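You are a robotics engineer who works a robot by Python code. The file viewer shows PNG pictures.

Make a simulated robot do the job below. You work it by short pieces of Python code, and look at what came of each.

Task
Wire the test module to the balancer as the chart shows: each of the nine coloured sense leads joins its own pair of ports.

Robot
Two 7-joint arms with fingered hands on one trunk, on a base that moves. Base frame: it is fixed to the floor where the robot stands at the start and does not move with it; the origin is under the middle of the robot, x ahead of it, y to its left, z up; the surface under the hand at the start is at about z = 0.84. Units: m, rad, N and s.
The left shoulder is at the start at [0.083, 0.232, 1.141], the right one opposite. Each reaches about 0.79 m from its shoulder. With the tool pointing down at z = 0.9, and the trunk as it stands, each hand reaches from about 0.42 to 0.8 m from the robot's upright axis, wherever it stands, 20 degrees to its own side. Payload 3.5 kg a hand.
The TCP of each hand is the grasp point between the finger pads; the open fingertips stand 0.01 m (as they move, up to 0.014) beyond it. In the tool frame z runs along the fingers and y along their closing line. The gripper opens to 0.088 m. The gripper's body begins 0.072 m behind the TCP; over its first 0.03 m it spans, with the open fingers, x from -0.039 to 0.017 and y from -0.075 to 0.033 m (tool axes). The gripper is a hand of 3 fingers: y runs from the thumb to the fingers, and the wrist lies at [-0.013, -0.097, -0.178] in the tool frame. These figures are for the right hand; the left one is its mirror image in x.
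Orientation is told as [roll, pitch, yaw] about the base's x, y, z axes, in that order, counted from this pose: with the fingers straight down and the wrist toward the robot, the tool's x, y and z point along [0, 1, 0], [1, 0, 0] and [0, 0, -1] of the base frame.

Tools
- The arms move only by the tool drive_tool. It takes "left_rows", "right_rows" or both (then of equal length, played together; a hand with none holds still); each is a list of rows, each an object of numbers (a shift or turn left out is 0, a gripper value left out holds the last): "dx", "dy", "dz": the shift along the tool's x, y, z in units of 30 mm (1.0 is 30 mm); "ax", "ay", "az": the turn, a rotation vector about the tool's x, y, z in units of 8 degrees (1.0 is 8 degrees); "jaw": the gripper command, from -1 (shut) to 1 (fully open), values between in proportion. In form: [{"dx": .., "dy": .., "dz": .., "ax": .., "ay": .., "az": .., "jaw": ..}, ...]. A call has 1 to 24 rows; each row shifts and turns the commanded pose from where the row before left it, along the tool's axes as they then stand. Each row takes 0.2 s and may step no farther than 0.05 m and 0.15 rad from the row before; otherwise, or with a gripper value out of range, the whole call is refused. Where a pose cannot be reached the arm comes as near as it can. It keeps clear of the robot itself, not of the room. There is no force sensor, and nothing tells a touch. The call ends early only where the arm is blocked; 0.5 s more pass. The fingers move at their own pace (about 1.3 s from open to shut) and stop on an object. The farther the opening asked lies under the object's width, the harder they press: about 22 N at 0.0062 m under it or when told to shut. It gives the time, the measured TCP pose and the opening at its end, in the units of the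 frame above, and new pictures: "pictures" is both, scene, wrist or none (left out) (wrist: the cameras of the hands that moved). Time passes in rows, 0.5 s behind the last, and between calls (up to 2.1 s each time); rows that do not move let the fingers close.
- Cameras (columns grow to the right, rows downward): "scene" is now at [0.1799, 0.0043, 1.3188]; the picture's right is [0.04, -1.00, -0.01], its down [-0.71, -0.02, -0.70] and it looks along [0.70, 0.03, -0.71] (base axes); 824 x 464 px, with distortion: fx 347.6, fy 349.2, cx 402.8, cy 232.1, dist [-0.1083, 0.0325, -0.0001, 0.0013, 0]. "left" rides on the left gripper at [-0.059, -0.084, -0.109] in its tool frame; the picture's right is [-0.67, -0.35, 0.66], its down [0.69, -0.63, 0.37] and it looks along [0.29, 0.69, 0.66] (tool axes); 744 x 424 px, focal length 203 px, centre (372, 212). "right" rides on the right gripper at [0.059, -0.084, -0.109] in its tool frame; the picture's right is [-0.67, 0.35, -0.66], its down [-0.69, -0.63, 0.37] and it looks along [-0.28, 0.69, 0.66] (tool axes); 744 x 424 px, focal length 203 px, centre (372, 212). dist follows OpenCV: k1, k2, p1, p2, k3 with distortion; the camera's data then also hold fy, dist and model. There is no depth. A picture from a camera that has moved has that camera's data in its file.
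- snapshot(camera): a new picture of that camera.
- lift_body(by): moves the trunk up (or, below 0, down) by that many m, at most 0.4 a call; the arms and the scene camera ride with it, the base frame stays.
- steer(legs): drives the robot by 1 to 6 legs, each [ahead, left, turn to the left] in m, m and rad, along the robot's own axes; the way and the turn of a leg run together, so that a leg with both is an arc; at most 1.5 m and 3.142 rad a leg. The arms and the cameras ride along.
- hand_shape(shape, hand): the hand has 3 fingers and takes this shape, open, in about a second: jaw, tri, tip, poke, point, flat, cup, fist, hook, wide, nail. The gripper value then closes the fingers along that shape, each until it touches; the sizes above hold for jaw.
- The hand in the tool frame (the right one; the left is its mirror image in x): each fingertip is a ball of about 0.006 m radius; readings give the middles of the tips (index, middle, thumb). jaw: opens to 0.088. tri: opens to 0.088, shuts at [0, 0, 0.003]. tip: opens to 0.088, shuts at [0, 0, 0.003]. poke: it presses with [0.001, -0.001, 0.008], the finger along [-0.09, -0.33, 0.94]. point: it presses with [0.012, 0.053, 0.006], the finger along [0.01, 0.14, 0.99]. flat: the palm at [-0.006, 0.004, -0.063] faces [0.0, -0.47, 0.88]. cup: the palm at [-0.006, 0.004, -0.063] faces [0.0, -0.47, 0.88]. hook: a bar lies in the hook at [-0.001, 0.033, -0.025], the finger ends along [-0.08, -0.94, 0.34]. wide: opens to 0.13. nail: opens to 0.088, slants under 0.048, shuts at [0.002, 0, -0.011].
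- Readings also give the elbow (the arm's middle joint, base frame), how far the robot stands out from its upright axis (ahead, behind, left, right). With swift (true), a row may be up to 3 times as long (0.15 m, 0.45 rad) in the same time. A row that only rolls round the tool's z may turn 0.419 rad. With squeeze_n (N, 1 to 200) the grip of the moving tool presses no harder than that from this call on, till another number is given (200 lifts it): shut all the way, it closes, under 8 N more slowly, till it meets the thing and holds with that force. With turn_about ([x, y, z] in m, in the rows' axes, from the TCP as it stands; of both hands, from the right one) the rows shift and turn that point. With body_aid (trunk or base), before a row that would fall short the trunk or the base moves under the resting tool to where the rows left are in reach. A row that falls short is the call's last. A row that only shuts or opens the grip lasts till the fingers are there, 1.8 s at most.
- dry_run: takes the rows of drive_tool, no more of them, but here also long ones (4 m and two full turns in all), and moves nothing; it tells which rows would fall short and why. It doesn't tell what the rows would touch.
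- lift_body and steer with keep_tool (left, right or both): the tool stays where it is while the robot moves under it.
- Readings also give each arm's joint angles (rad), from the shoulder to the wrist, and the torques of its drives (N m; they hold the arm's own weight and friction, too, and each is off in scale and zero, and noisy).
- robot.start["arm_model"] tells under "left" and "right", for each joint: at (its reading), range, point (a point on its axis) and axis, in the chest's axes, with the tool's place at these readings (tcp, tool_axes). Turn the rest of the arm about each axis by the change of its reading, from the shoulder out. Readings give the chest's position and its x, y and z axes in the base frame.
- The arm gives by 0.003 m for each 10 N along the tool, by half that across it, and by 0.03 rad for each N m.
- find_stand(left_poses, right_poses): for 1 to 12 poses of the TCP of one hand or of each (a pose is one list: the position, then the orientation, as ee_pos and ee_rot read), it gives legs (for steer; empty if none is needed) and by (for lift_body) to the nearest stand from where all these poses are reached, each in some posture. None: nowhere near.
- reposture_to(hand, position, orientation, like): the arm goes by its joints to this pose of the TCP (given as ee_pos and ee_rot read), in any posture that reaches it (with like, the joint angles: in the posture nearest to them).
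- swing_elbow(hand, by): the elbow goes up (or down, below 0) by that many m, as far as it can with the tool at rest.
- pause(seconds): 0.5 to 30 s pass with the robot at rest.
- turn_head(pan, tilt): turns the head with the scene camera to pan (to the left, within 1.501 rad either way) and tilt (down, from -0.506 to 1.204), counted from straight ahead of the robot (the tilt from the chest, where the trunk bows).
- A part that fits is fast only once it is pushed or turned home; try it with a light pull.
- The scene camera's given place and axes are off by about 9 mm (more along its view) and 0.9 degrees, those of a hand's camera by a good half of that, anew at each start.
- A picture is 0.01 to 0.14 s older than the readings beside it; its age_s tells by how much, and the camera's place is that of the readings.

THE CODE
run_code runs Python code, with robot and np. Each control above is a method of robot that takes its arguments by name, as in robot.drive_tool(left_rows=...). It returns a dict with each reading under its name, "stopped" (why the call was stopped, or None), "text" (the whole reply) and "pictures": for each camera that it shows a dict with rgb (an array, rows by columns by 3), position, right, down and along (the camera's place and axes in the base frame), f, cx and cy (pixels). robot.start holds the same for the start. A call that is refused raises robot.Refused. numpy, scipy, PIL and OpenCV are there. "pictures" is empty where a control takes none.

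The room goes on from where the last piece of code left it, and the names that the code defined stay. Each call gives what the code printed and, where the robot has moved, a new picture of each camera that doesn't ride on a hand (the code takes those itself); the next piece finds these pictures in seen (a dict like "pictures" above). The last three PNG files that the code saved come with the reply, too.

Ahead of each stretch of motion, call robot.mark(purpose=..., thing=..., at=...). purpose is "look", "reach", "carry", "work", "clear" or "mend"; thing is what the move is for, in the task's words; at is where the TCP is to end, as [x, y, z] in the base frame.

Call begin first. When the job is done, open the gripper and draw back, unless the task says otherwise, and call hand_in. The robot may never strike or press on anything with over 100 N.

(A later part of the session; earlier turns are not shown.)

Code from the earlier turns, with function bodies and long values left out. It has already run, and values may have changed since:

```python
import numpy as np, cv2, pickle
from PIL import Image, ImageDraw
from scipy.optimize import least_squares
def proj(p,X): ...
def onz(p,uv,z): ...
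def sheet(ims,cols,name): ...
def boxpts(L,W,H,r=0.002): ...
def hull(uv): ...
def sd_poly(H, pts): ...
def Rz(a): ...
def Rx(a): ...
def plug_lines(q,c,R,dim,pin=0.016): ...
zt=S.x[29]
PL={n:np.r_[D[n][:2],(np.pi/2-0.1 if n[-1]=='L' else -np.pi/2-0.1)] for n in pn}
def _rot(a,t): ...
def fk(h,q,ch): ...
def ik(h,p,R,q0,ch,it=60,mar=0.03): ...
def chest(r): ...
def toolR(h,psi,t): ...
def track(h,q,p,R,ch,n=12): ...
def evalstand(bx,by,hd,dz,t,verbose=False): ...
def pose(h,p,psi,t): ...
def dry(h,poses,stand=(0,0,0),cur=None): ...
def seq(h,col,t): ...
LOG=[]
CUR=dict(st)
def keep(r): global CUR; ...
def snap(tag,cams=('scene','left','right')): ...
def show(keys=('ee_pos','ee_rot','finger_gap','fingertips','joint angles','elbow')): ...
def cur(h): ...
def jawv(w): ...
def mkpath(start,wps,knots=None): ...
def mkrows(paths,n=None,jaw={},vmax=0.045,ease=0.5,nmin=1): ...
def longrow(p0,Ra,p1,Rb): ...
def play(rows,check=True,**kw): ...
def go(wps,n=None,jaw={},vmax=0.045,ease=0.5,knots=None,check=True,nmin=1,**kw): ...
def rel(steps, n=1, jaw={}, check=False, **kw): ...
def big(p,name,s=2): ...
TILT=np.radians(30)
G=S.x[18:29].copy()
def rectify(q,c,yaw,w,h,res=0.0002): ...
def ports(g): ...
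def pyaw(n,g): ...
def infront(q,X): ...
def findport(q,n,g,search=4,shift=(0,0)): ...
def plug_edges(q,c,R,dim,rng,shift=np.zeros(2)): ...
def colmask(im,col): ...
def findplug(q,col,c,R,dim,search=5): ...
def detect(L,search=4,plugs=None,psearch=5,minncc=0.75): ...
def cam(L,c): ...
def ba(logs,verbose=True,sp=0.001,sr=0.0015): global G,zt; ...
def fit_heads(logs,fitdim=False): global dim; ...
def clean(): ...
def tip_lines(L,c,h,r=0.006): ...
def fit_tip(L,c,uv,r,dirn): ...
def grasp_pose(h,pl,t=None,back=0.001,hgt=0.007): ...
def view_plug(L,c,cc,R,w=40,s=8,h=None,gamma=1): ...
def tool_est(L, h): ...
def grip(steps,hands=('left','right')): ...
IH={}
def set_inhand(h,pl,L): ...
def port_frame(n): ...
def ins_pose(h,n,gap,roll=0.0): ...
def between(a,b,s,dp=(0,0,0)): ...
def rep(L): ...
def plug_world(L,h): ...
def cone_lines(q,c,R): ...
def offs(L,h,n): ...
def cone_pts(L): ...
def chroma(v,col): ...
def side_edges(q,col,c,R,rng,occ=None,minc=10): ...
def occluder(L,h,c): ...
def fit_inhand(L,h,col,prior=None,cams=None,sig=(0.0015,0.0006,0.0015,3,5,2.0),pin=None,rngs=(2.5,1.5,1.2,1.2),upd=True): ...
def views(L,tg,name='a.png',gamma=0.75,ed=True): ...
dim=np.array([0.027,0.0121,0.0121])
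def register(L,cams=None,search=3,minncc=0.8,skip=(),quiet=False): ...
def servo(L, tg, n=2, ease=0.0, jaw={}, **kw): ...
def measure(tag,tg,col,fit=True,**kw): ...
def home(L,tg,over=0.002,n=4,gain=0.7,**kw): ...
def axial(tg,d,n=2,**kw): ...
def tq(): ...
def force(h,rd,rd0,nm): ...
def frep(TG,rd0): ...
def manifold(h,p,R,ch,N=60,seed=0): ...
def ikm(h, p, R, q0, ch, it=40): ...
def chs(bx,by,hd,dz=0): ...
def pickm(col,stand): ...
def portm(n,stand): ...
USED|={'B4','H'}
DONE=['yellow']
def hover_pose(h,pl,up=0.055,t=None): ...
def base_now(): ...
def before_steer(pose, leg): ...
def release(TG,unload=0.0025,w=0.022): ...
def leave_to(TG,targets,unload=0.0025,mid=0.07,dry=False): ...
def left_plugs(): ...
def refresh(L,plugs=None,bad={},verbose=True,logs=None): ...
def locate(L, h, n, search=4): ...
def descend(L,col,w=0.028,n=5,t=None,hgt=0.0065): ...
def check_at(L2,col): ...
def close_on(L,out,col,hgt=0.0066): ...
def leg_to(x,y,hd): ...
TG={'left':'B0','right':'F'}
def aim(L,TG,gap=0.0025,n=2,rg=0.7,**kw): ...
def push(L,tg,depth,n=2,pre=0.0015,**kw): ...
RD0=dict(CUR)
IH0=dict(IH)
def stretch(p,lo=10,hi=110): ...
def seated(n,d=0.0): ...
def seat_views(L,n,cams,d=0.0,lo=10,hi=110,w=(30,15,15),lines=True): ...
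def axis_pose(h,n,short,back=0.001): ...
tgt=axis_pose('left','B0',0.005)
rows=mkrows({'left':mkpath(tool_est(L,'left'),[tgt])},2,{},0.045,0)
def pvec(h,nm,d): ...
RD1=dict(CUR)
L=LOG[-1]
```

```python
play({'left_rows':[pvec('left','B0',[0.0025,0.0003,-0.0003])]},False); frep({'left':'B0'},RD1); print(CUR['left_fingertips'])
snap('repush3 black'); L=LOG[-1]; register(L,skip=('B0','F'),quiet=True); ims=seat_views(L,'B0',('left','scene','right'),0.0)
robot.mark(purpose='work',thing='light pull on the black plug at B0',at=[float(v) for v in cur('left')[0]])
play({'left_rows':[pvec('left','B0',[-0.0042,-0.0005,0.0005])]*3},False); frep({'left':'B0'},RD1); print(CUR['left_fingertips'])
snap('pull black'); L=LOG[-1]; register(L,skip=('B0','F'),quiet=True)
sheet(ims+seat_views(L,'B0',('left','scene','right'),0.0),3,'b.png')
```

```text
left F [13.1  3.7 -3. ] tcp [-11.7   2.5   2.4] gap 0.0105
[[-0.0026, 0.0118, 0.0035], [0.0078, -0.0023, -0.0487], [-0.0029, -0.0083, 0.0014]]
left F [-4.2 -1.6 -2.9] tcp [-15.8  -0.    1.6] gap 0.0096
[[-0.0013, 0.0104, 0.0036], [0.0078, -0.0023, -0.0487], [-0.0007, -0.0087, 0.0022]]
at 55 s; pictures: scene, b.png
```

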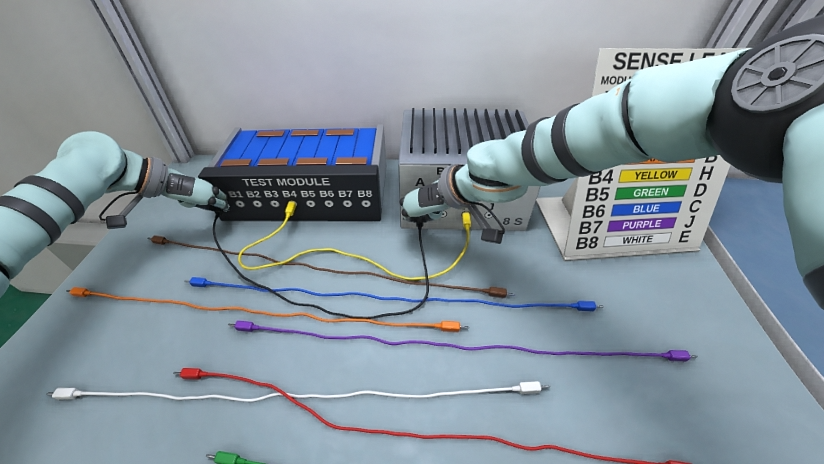

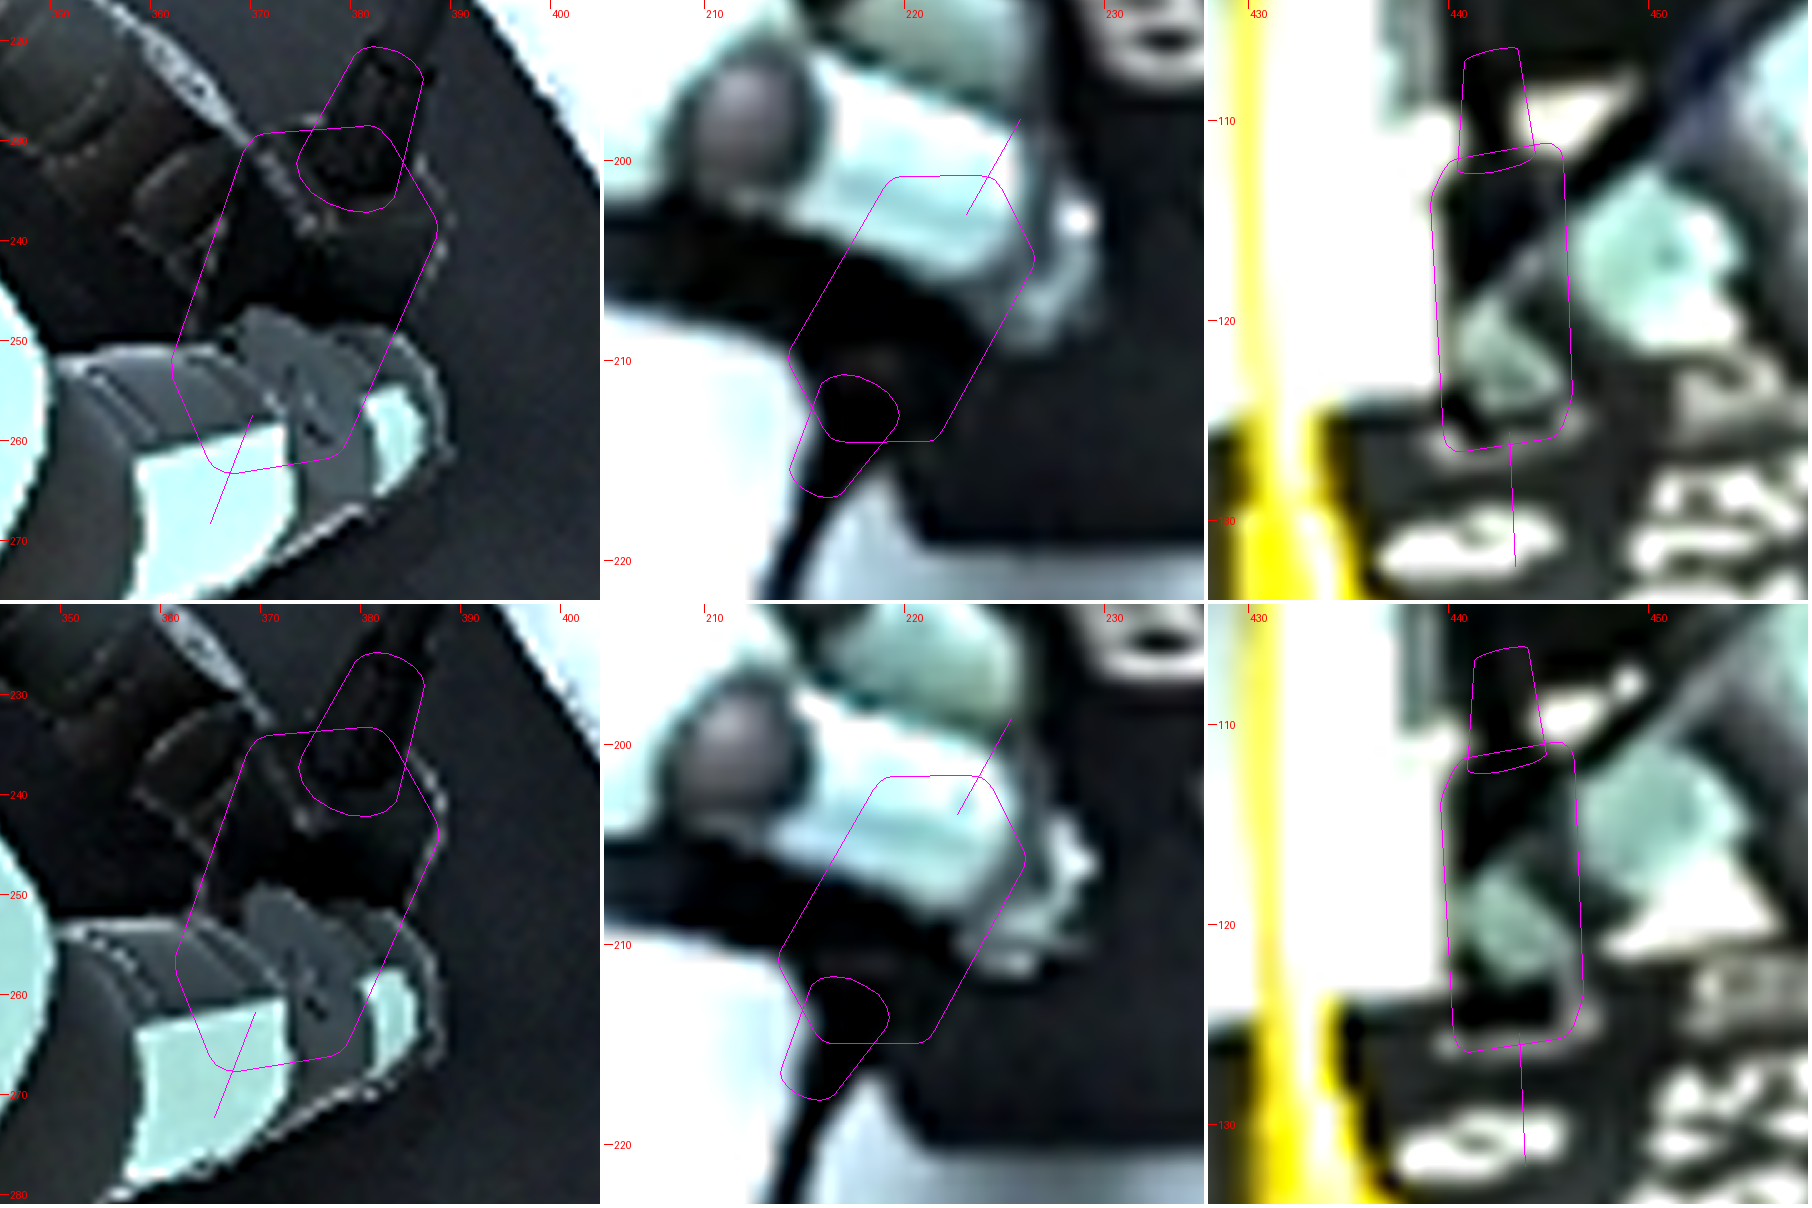

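```python
Lq=[l for l in LOG if l['tag']=='pre black'][0]
def tool_rect(L,h,xplane,name=None):
    q=cam(L,h);p,R=tool_est(L,h); res=0.0001
    ys=np.arange(-0.06,0.05,res); zs=np.arange(-0.06,0.015,res); Y,Z=np.meshgrid(ys,zs)
    X=p+np.stack([np.full_like(Y,xplane),Y,Z],-1).reshape(-1,3)@R.T
    uv=proj(q,X).reshape(Y.shape+(2,)).astype(np.float32)
    o=cv2.remap(q['rgb'],uv[...,0],uv[...,1],cv2.INTER_CUBIC); I=Image.fromarray((255*(o/255.)**0.6).astype(np.uint8));D=ImageDraw.Draw(I)
    for y in range(-60,50,10): D.line([((y+60)*10,0),((y+60)*10,750)],fill=(255,0,0));D.text(((y+60)*10+2,2),str(y),fill=(255,255,0))
    for z in range(-60,15,10): D.line([(0,(z+60)*10),(1100,(z+60)*10)],fill=(255,0,0));D.text((2,(z+60)*10+2),str(z),fill=(255,255,0))
    return I
Lq2=[l for l in LOG if l['tag']=='grip2 black'][0]
sheet([tool_rect(Lq2,'left',0.0),tool_rect(Lq2,'left',-0.007)],1,'a.png')
```

```text
at 55 s; pictures: a.png
```

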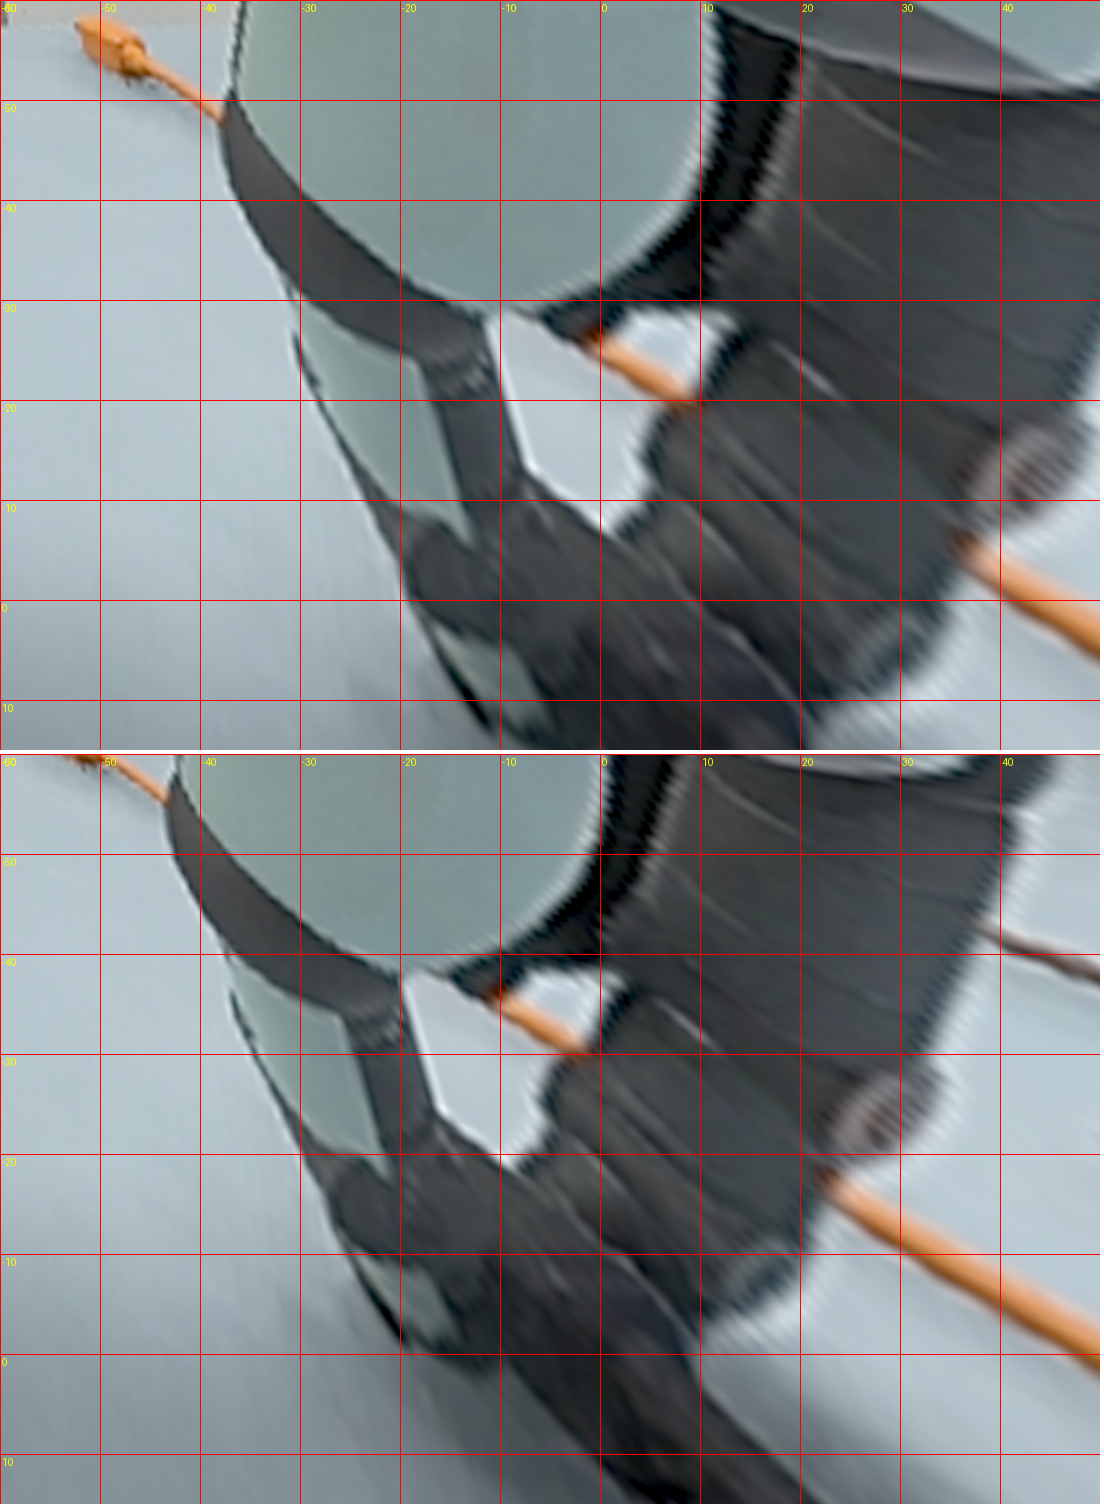

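```python
USED|={'B0','F'}; DONE.append('black')
T={h:hover_pose(h,PL['brown'+s],0.06) for h,s in(('left','L'),('right','R'))}
leave_to(TG,T,dry=True)
robot.mark(purpose='clear',thing='black sense lead',at=[float(v) for v in T['left'][0]])
leave_to(TG,T,unload=0.002); show()
pics=snap('hover brown'); L=LOG[-1]; big(pics['left'],'left.png');big(pics['right'],'right.png')
refresh(L,plugs=['brownL','brownR','blueL','blueR','orangeL','orangeR','purpleL','purpleR'])
```

```text
21 ['every row is in reach', 'left fingertips at the last pose, as now bent (base frame): [[0.796, 0.519, 0.908], [0.78, 0.504, 0.957], [0.778, 0.524, 0.909]]']
left err [-1.2 -0.1  1.8]
right err [ 2.9 -0.3 -0.2]
left {'ee_pos': [0.7847, 0.5205, 0.9126], 'ee_rot': [0.521, -0.001, -0.262], 'finger_gap': 0.0357, 'fingertips': [[0.0, 0.023, 0.0033], [0.0068, -0.003, -0.0389], [0.0005, -0.0243, 0.0029]], 'joint angles': [1.114, 1.454, -1.072, 1.518, 1.18, -1.002, 0.579], 'elbow': [0.3989, 0.5559, 1.1282]}
right {'ee_pos': [0.626, -0.0966, 0.9106], 'ee_rot': [-0.52, 0.0, -0.269], 'finger_gap': 0.0334, 'fingertips': [[-0.0001, 0.0228, 0.0041], [-0.0084, -0.0031, -0.0402], [0.0001, -0.0243, 0.0014]], 'joint angles': [2.318, 0.463, -2.278, 1.838, -2.119, 1.403, -1.784], 'elbow': [0.4527, -0.1583, 1.2942]}
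t 61.1 [0.1323, 0.0748, -0.093] [0.1566, 0.0736, 1.1229] [0.648, 0.25, 0.571, 0.294]
scene B1 0.97(-0.1 -0.0) B2 0.98(0.0 -0.0) B3 0.98(-0.0 -0.0) B5 0.98(0.0 -0.0) B6 0.97(0.0 0.0) B7 0.97(0.0 0.0) B8 0.98(-0.0 -0.0) A 0.85(0.0 -0.2)
      brownL 0.84(-0.1 -0.1)0.13 brownR 0.86(0.1 0.0)0.15 blueL 0.99(0.0 0.0)0.12 blueR 0.99(0.2 -0.1)0.14 orangeL 0.81(0.1 -0.1)0.15 orangeR 0.76(0.0 -0.1)0.12 purpleL 0.97(-0.0 0.1)0.21 purpleR 0.96(0.1 -0.0)0.21
left 
      brownL 0.94(-0.4 1.6)0.10
right B 0.91(-0.0 0.0) C 0.92(-0.0 0.0) D 0.93(-0.0 -0.0) G 0.91(-0.1 0.0) J 0.93(-0.1 -0.0)
      brownR 0.91(-0.2 -0.1)0.11 blueR 0.94(-0.1 -0.0)0.11 purpleR 0.94(-0.2 0.1)0.18
at 61 s; pictures: scene, left.png, right.png
```

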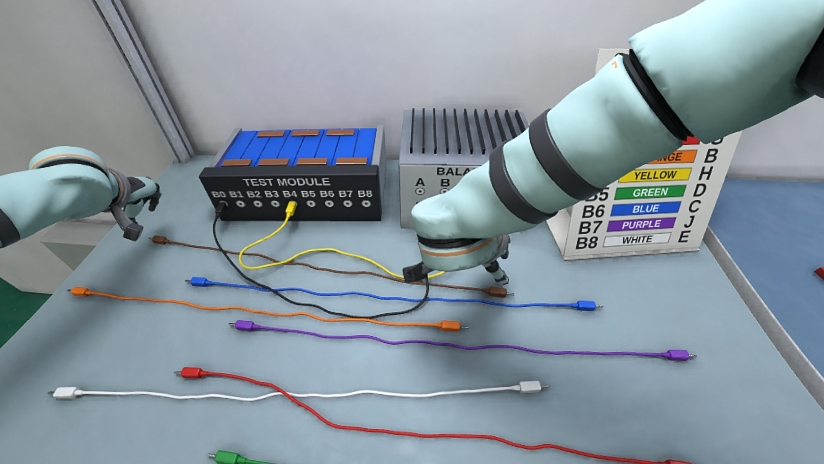

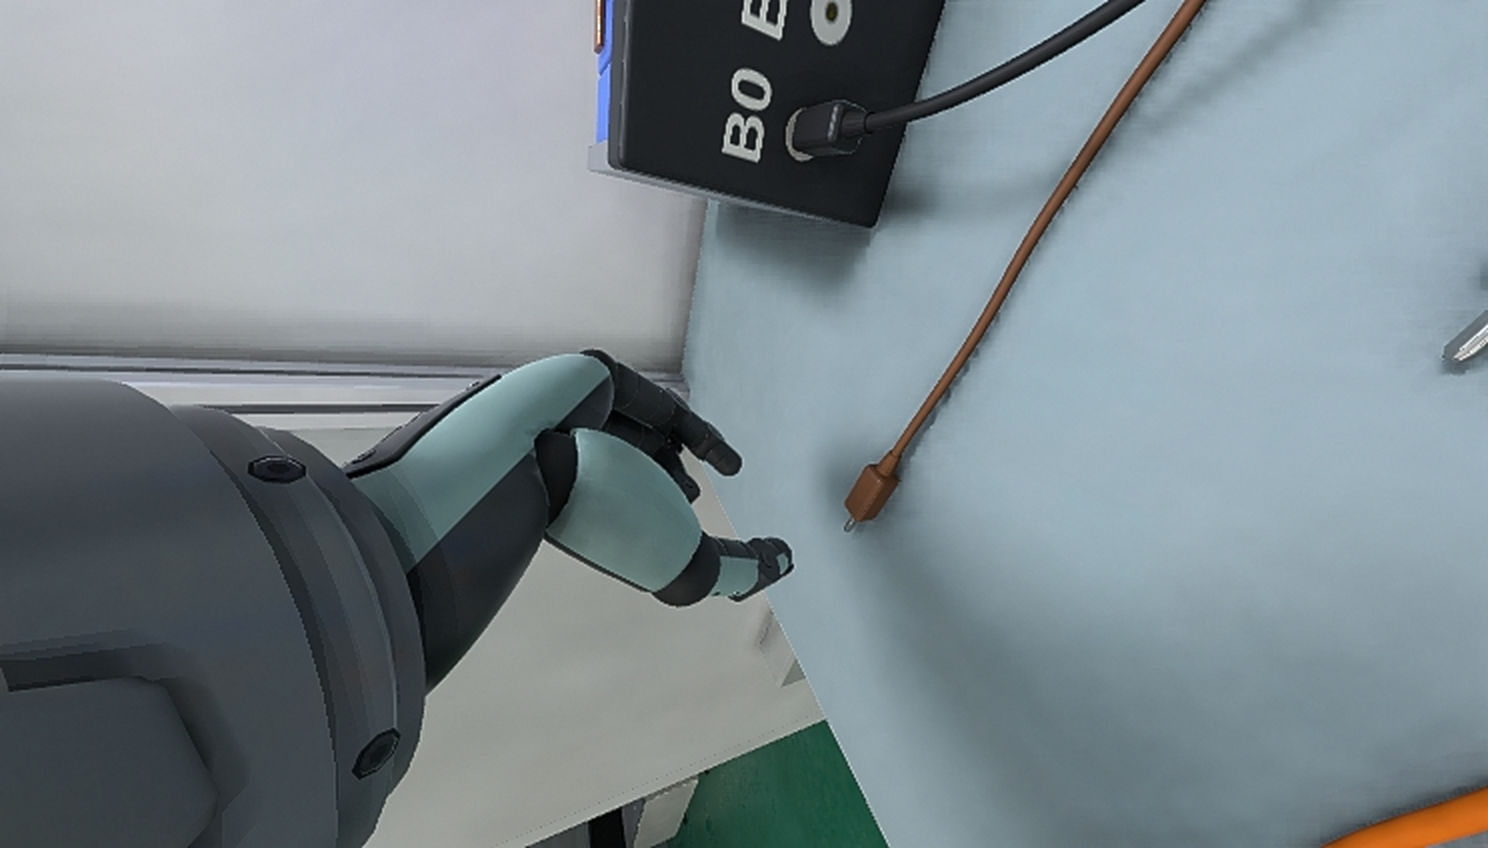

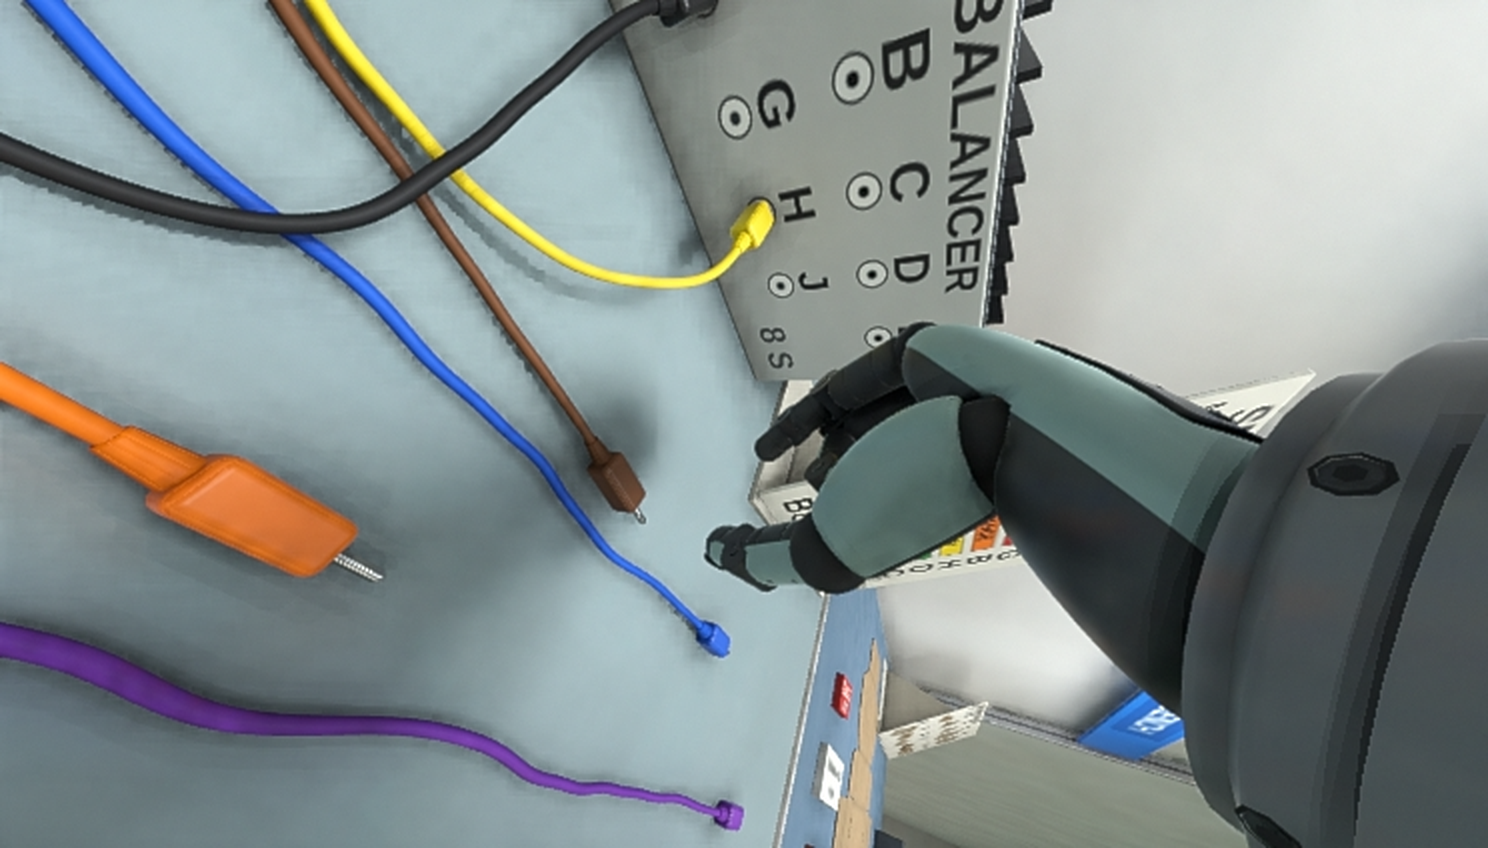

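```python
q=cam(L,'right'); v=PL['brownR']
pts=onz(q,np.array([(530,450),(560,490),(585,523),(610,553),(640,574)])/2-0.25,zt+0.002)
print((pts-np.r_[v[:2],zt])@Rz(v[2]))
for h,n in(('left','brownL'),('right','brownR')):
    v,f=locate(L,h,n); print(n,PL[n],v)
def fit_one(L,h,n):
    q=cam(L,h); v,f=locate(L,h,n)
    for rng in(2,1.2):
        e,_=plug_edges(q,np.r_[v[:2],zt+0.006],Rz(v[2]),dim,rng)
        v=least_squares(lambda v:sd_poly(hull(proj(q,boxpts(*dim)@Rz(v[2]).T+np.r_[v[:2],zt+0.006])),e),v,loss='soft_l1',f_scale=0.3,x_scale=[.001,.001,.05]).x
    print(n,'was',PL[n][:2],round(np.degrees(PL[n][2]),1),'now',v[:2],round(np.degrees(v[2]),1)); return v
for h,n in(('left','brownL'),('right','brownR')): fit_one(L,h,n)
```

```text
[[-0.0365 -0.02    0.002 ]
 [-0.0164 -0.02    0.002 ]
 [ 0.0031 -0.02    0.002 ]
 [ 0.0246 -0.0192  0.002 ]
 [ 0.0496 -0.0137  0.002 ]]
brownL [0.7865 0.523  1.3144] [0.7864 0.5247 1.3144]
brownR [ 0.6225 -0.0987 -1.8401] [ 0.6224 -0.0984 -1.8401]
brownL was [0.7865 0.523 ] 75.3 now [0.7864 0.5247] 75.6
brownR was [ 0.6225 -0.0987] -105.4 now [ 0.6224 -0.0984] -104.9
at 61 s; pictures: none, as the robot has not moved
```

```python
PL['brownL'][:2]=[0.7864,0.5244]
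def descend(L,col,w={'left':0.028,'right':0.028},n=4,t=None,hgt=0.0066,up=0.013,side={}):
    T={}
    for h,s in(('left','L'),('right','R')):
        g=grasp_pose(h,PL[col+s],t,hgt=hgt); T[h]=[(g[0]+[0,0,up]+Rz(PL[col+s][2])[:,1]*side.get(h,0),g[1])]
    robot.mark(purpose='reach',thing=col+' sense lead, both plugs',at=[float(v) for v in T['left'][-1][0]-[0,0,up]])
    rows=mkrows({h:mkpath(tool_est(L,h),w_) for h,w_ in T.items()},n,{h:jawv(w[h]) for h in T},0.045,0.9); play(rows)
    snap('at '+col); return check_at(LOG[-1],col)
L,out=descend(L,'brown',w={'left':0.028,'right':0.021},side={'right':0.0015})
```

```text
left pinch in plug frame mm [ 0.3 -0.6 18.1] shift (array([1.1, 1.1]), np.float32(0.87), np.float64(0.12)) reg [0. 0. 0. 0. 0. 0.] []
right pinch in plug frame mm [-0.4  1.6 19.1] shift (array([-0.2, -0.1]), np.float32(0.75), np.float64(0.09)) reg [-0.5 -0.1  0.7 -0.1 -0.5  0.2] ['C', 'D', 'G', 'J']
at 62 s; pictures: scene, a.png
```

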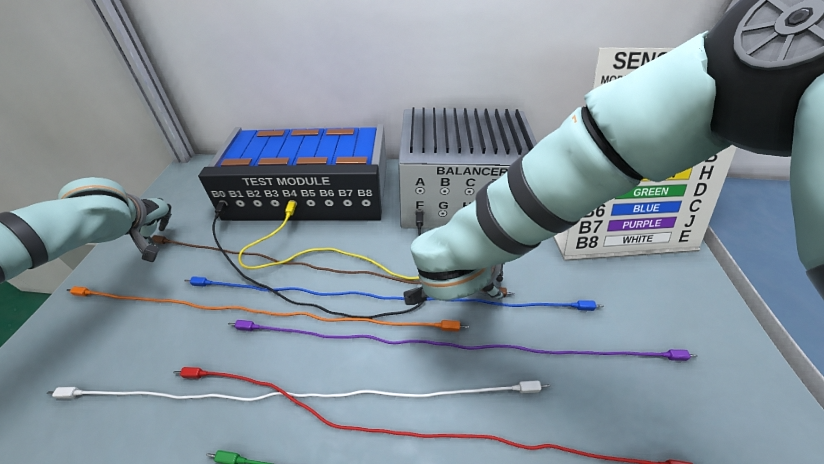

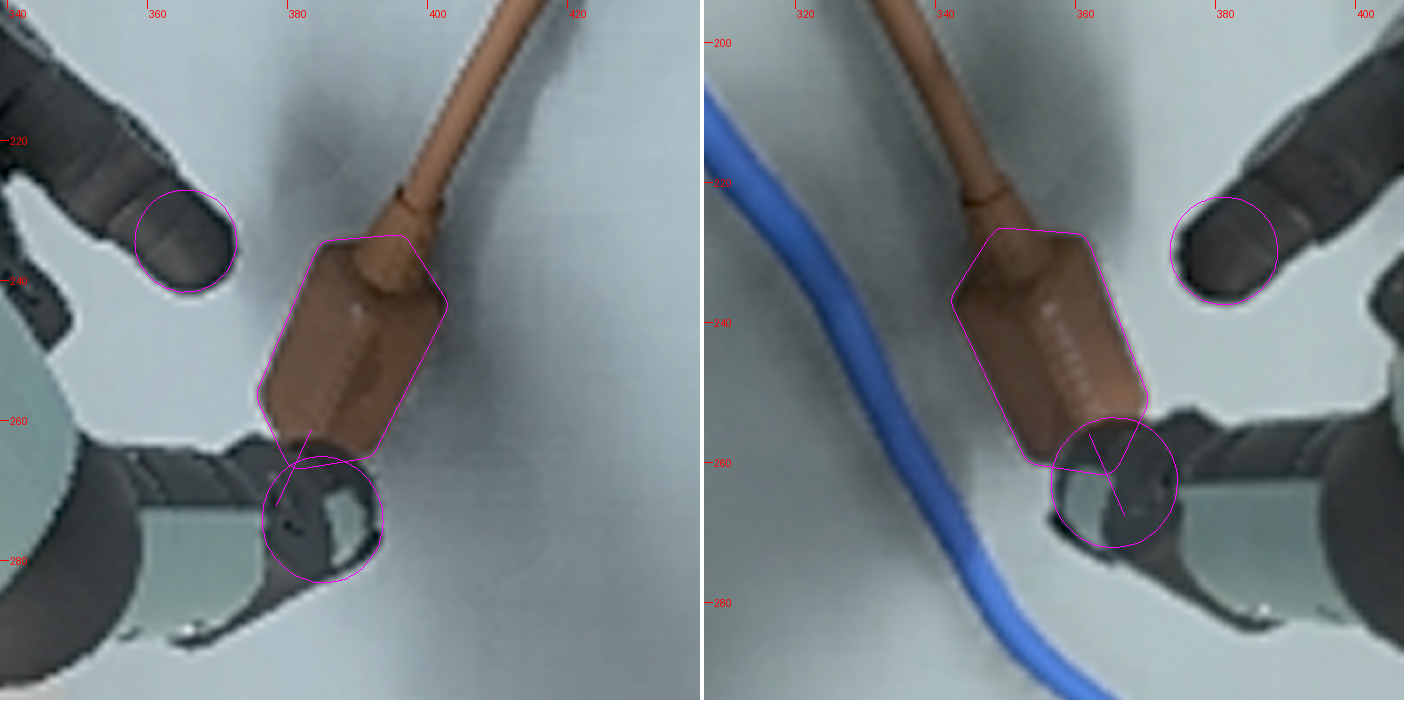

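```python
def close_on(L,out,col,hgt=0.0068,side={}):
    rows={}
    for h,s in(('left','L'),('right','R')):
        Rp=Rz(PL[col+s][2]); st_=Rp@(np.array([-0.001,0,hgt])-out[h]); sd=Rp[:,1]*side.get(h,0)
        p,R=tool_est(L,h); v=PL[col+s]; c=R.T@(np.r_[v[:2],zt+0.006]+L['d'][h]-(p+st_)); c[1]=0
        IH[h]=(c,R.T@Rp); IH0[h]=IH[h]
        mk=lambda d,**k:dict(zip(('dx','dy','dz'),map(float,R.T@d/0.03)),**k)
        d=st_+sd; hz=np.r_[d[:2],0]; vz=np.r_[0,0,d[2]]
        rows[h+'_rows']=[mk(hz+vz*0.5),mk(vz*0.5),mk(np.zeros(3)),mk(-sd,jaw=-1.0)]+[dict(),dict(),dict()]
    play(rows,False); print('gaps',CUR['left_finger_gap'],CUR['right_finger_gap'],CUR['left_fingertips'][::2],CUR['right_fingertips'][::2])
    snap('grip '+col); L2=LOG[-1]; register(L2,quiet=True)
    sheet([view_plug(L2,h,*plug_world(L2,h),40,8,None,0.6) for h in('left','right')],2,'a.png'); return L2
L=close_on(L,out,'brown',side={'right':0.0015})
```

```text
gaps 0.0083 0.0039 [[-0.0011, 0.0092, 0.0029], [-0.0002, -0.0106, 0.0023]] [[0.0008, 0.0083, 0.0028], [-0.0008, -0.0106, 0.0026]]
at 64 s; pictures: scene, a.png
```

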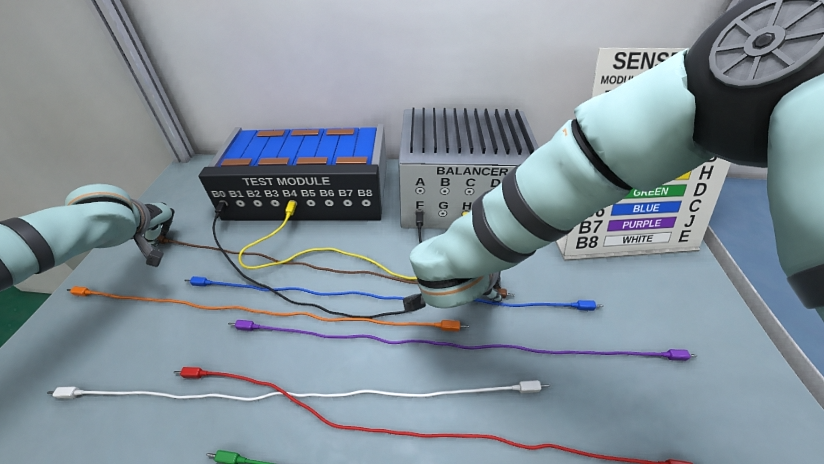

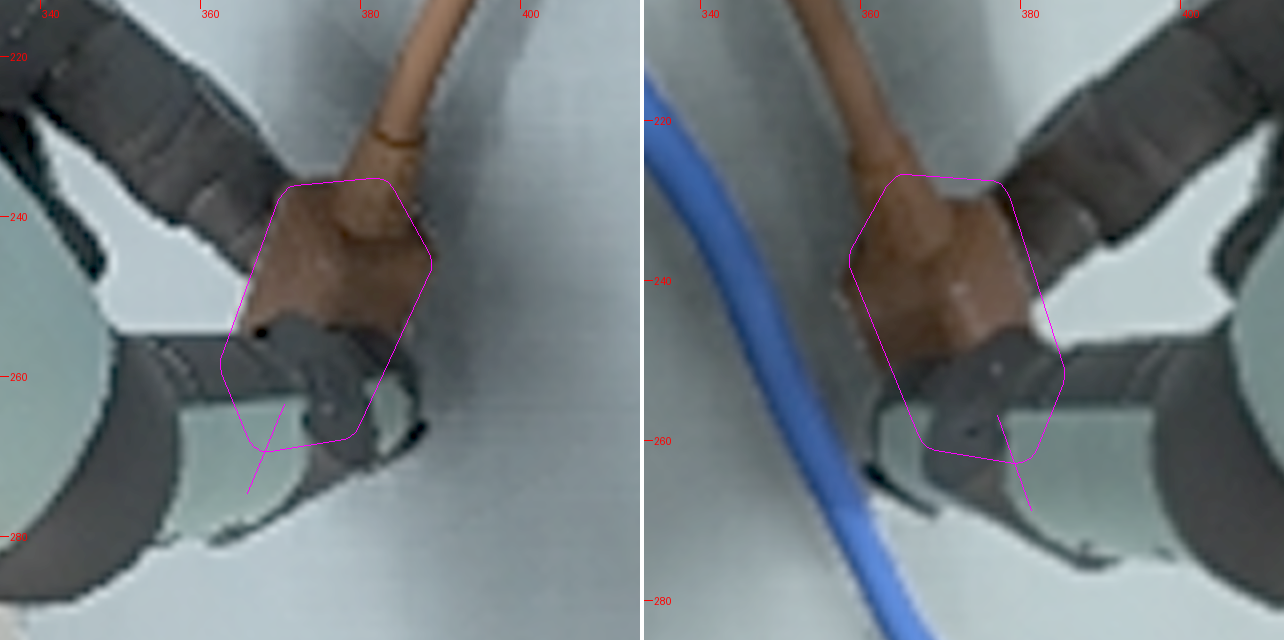

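```python
TG={'left':'B1','right':'A'}
A={h:cur(h) for h in TG}; B={h:ins_pose(h,TG[h],0.015) for h in TG}
apex={'left':np.array([0.61,0.475,1.04]),'right':np.array([0.535,-0.14,1.04])}
W={}
for h in TG:
    a=A[h]; d=apex[h]-a[0]; Rm=between(a,B[h],0.22)[1]
    W[h]=[(a[0]+d*[0.08,0.1,0]+[0,0,0.035],a[1]),(a[0]+d*[0.65,0.65,0.55],between(a,B[h],0.1)[1]),(apex[h],Rm)]
kn=[0,0.18,0.62,1]
paths={h:mkpath(A[h],W[h],kn) for h in TG}
print([round(float(np.linalg.norm(paths['left'](s)[0]-paths['right'](s)[0])),3) for s in np.linspace(0,1,11)])
rows=mkrows(paths,vmax=0.03,ease=0.6); print(len(rows['left_rows']),robot.dry_run(**rows)['text'].split('\n')[0])
robot.mark(purpose='carry',thing='brown sense lead, out from under the others, to B1 and A',at=[float(v) for v in B['left'][0]])
play(rows); show(('ee_pos','joint angles'))
pics=snap('apex brown'); big(pics['left'],'left.png')
```

```text
[0.639, 0.638, 0.637, 0.634, 0.631, 0.628, 0.626, 0.624, 0.622, 0.621, 0.62]
14 every row is in reach
left {'ee_pos': [0.6101, 0.4734, 1.0403], 'joint angles': [1.107, 2.189, -0.977, 2.255, 1.56, -0.799, 0.346]}
right {'ee_pos': [0.5347, -0.1403, 1.0389], 'joint angles': [2.62, 1.035, -2.152, 2.412, -2.283, 1.494, -2.131]}
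t 67.6 [0.1323, 0.0748, -0.093] [0.1553, 0.0749, 1.1221] [0.464, 0.25, 0.58, 0.417]
at 69 s; pictures: scene, left.png
```

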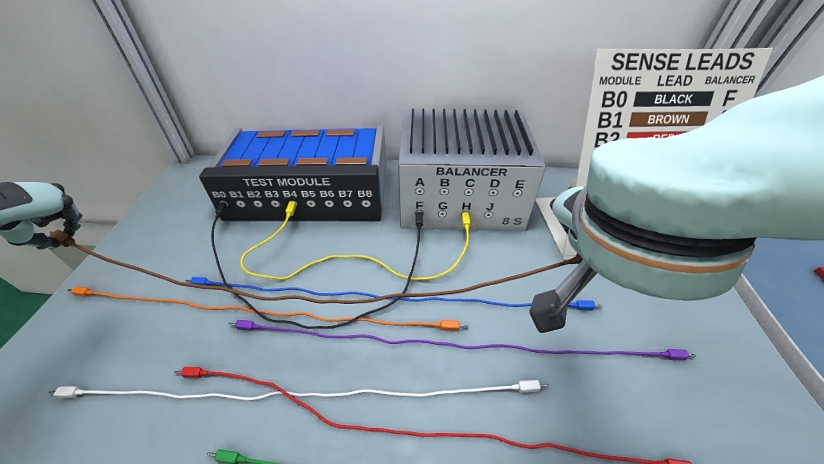

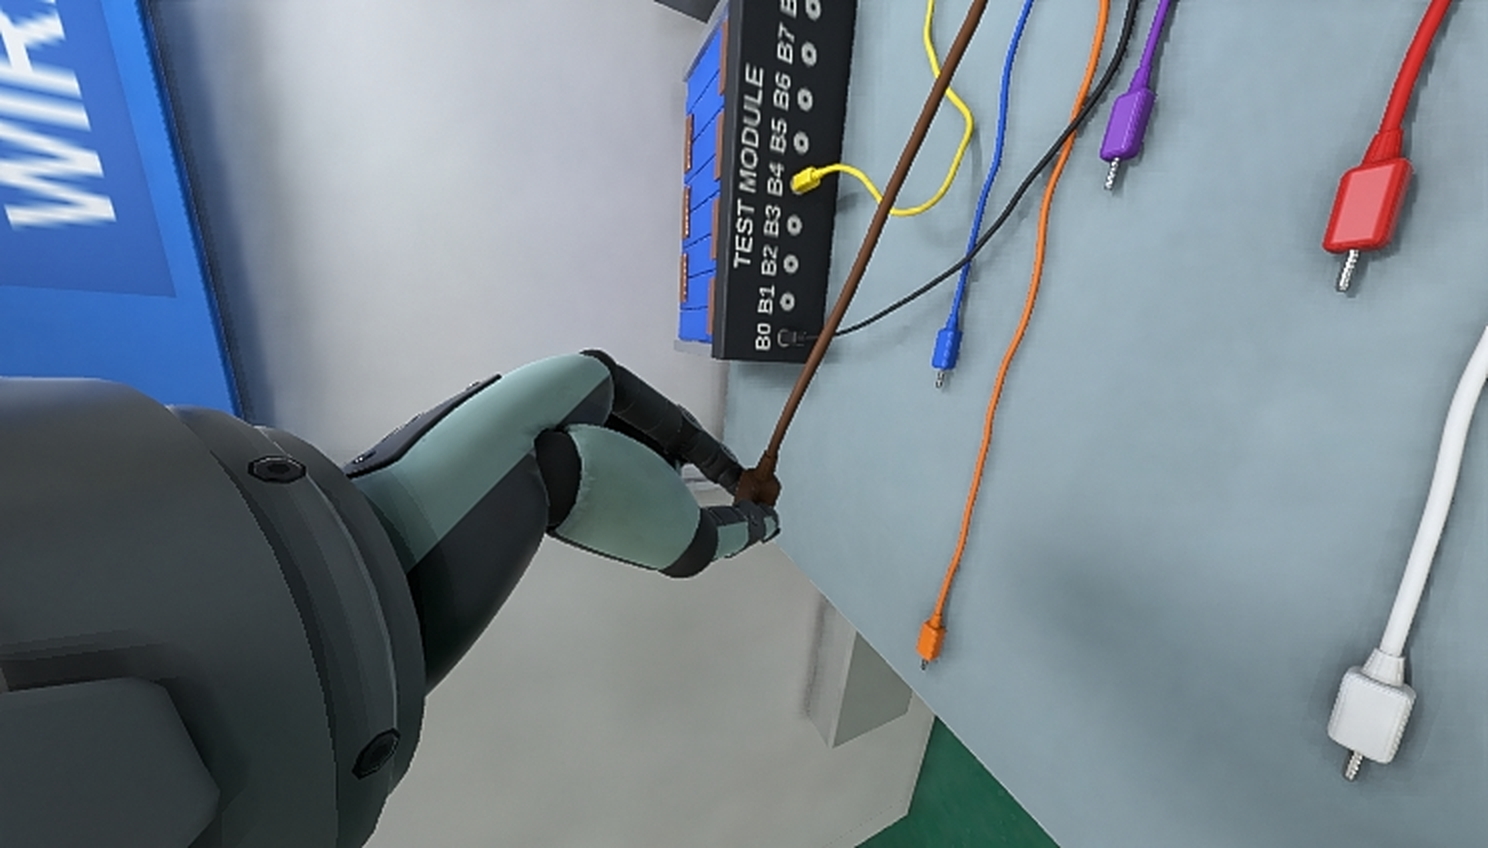

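```python
def to_ports(TG,col,gap=0.012,zmid=0.10,s=0.8,**kw):
    W={}
    for h in TG:
        a=cur(h); b=ins_pose(h,TG[h],gap); m=between(a,b,s); m=(np.r_[m[0][:2],b[0][2]+zmid if zmid>0 else m[0][2]],m[1]); W[h]=[m,b]
    go(W,knots=[0,0.65,1],ease=0.5)
    return measure('pre '+col,TG,col,search=4,**kw)
L=to_ports(TG,'brown',zmid=0.085); show(('joint angles',)); big(L['pics']['left'],'left.png');big(L['pics']['right'],'right.png')
```

```text
left rows 15 err mm [-1.8 -0.1 -1.5] deg [ 0.4   0.02 -0.  ] gap 0.007
right rows 15 err mm [-0.6  0.7  3.3] deg [ 0.07 -0.09  0.16] gap 0.003
 reg scene [-0.  -0.1  0.2  0.1  0.1  0.1] B2:0.0 B3:0.0 B5:0.0 B6:0.0 B7:0.0 B8:0.1 E:0.0 G:0.1
 reg left [-0.9  0.5  0.2 -0.2  0.1  0.4] B1:0.3 B6:0.0 B7:0.0 B8:0.0
 reg right [-1.  -0.3  0.6 -0.4  0.7  0.9] B1:0.0 B2:0.0 B5:0.0 B6:0.0 B7:0.1 B8:0.0 B:0.1 G:0.1
left fit d(mm) [-1.4  -0.28 -0.13] roll,pitch-down,yaw [ 0.7 -1.9  1.7] tip sd [0.58 0.44] {'scene': [17, 6], 'left': [67, 24], 'right': [30, 11]}
left B1 tip (in,left,up) mm [-14.48   0.21  -0.05] yaw,pitch-up deg [1.71 1.88]
right fit d(mm) [ 0.16 -1.6  -0.62] roll,pitch-down,yaw [ 0.8 -4.5  3.1] tip sd [0.65 0.51] {'scene': [17, 6], 'left': [29, 9], 'right': [48, 25]}
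right A tip (in,left,up) mm [-12.75   0.82   3.76] yaw,pitch-up deg [3.22 4.57]
left {'joint angles': [1.075, 1.23, -0.899, 1.26, 2.402, -1.098, -1.445]}
right {'joint angles': [2.288, 0.546, -2.416, 1.527, -2.157, -0.199, -2.454]}
t 73.4 [0.1323, 0.0748, -0.093] [0.1564, 0.0734, 1.1203] [0.636, 0.25, 0.544, 0.298]
at 73 s; pictures: scene, a.png, left.png, right.png
```

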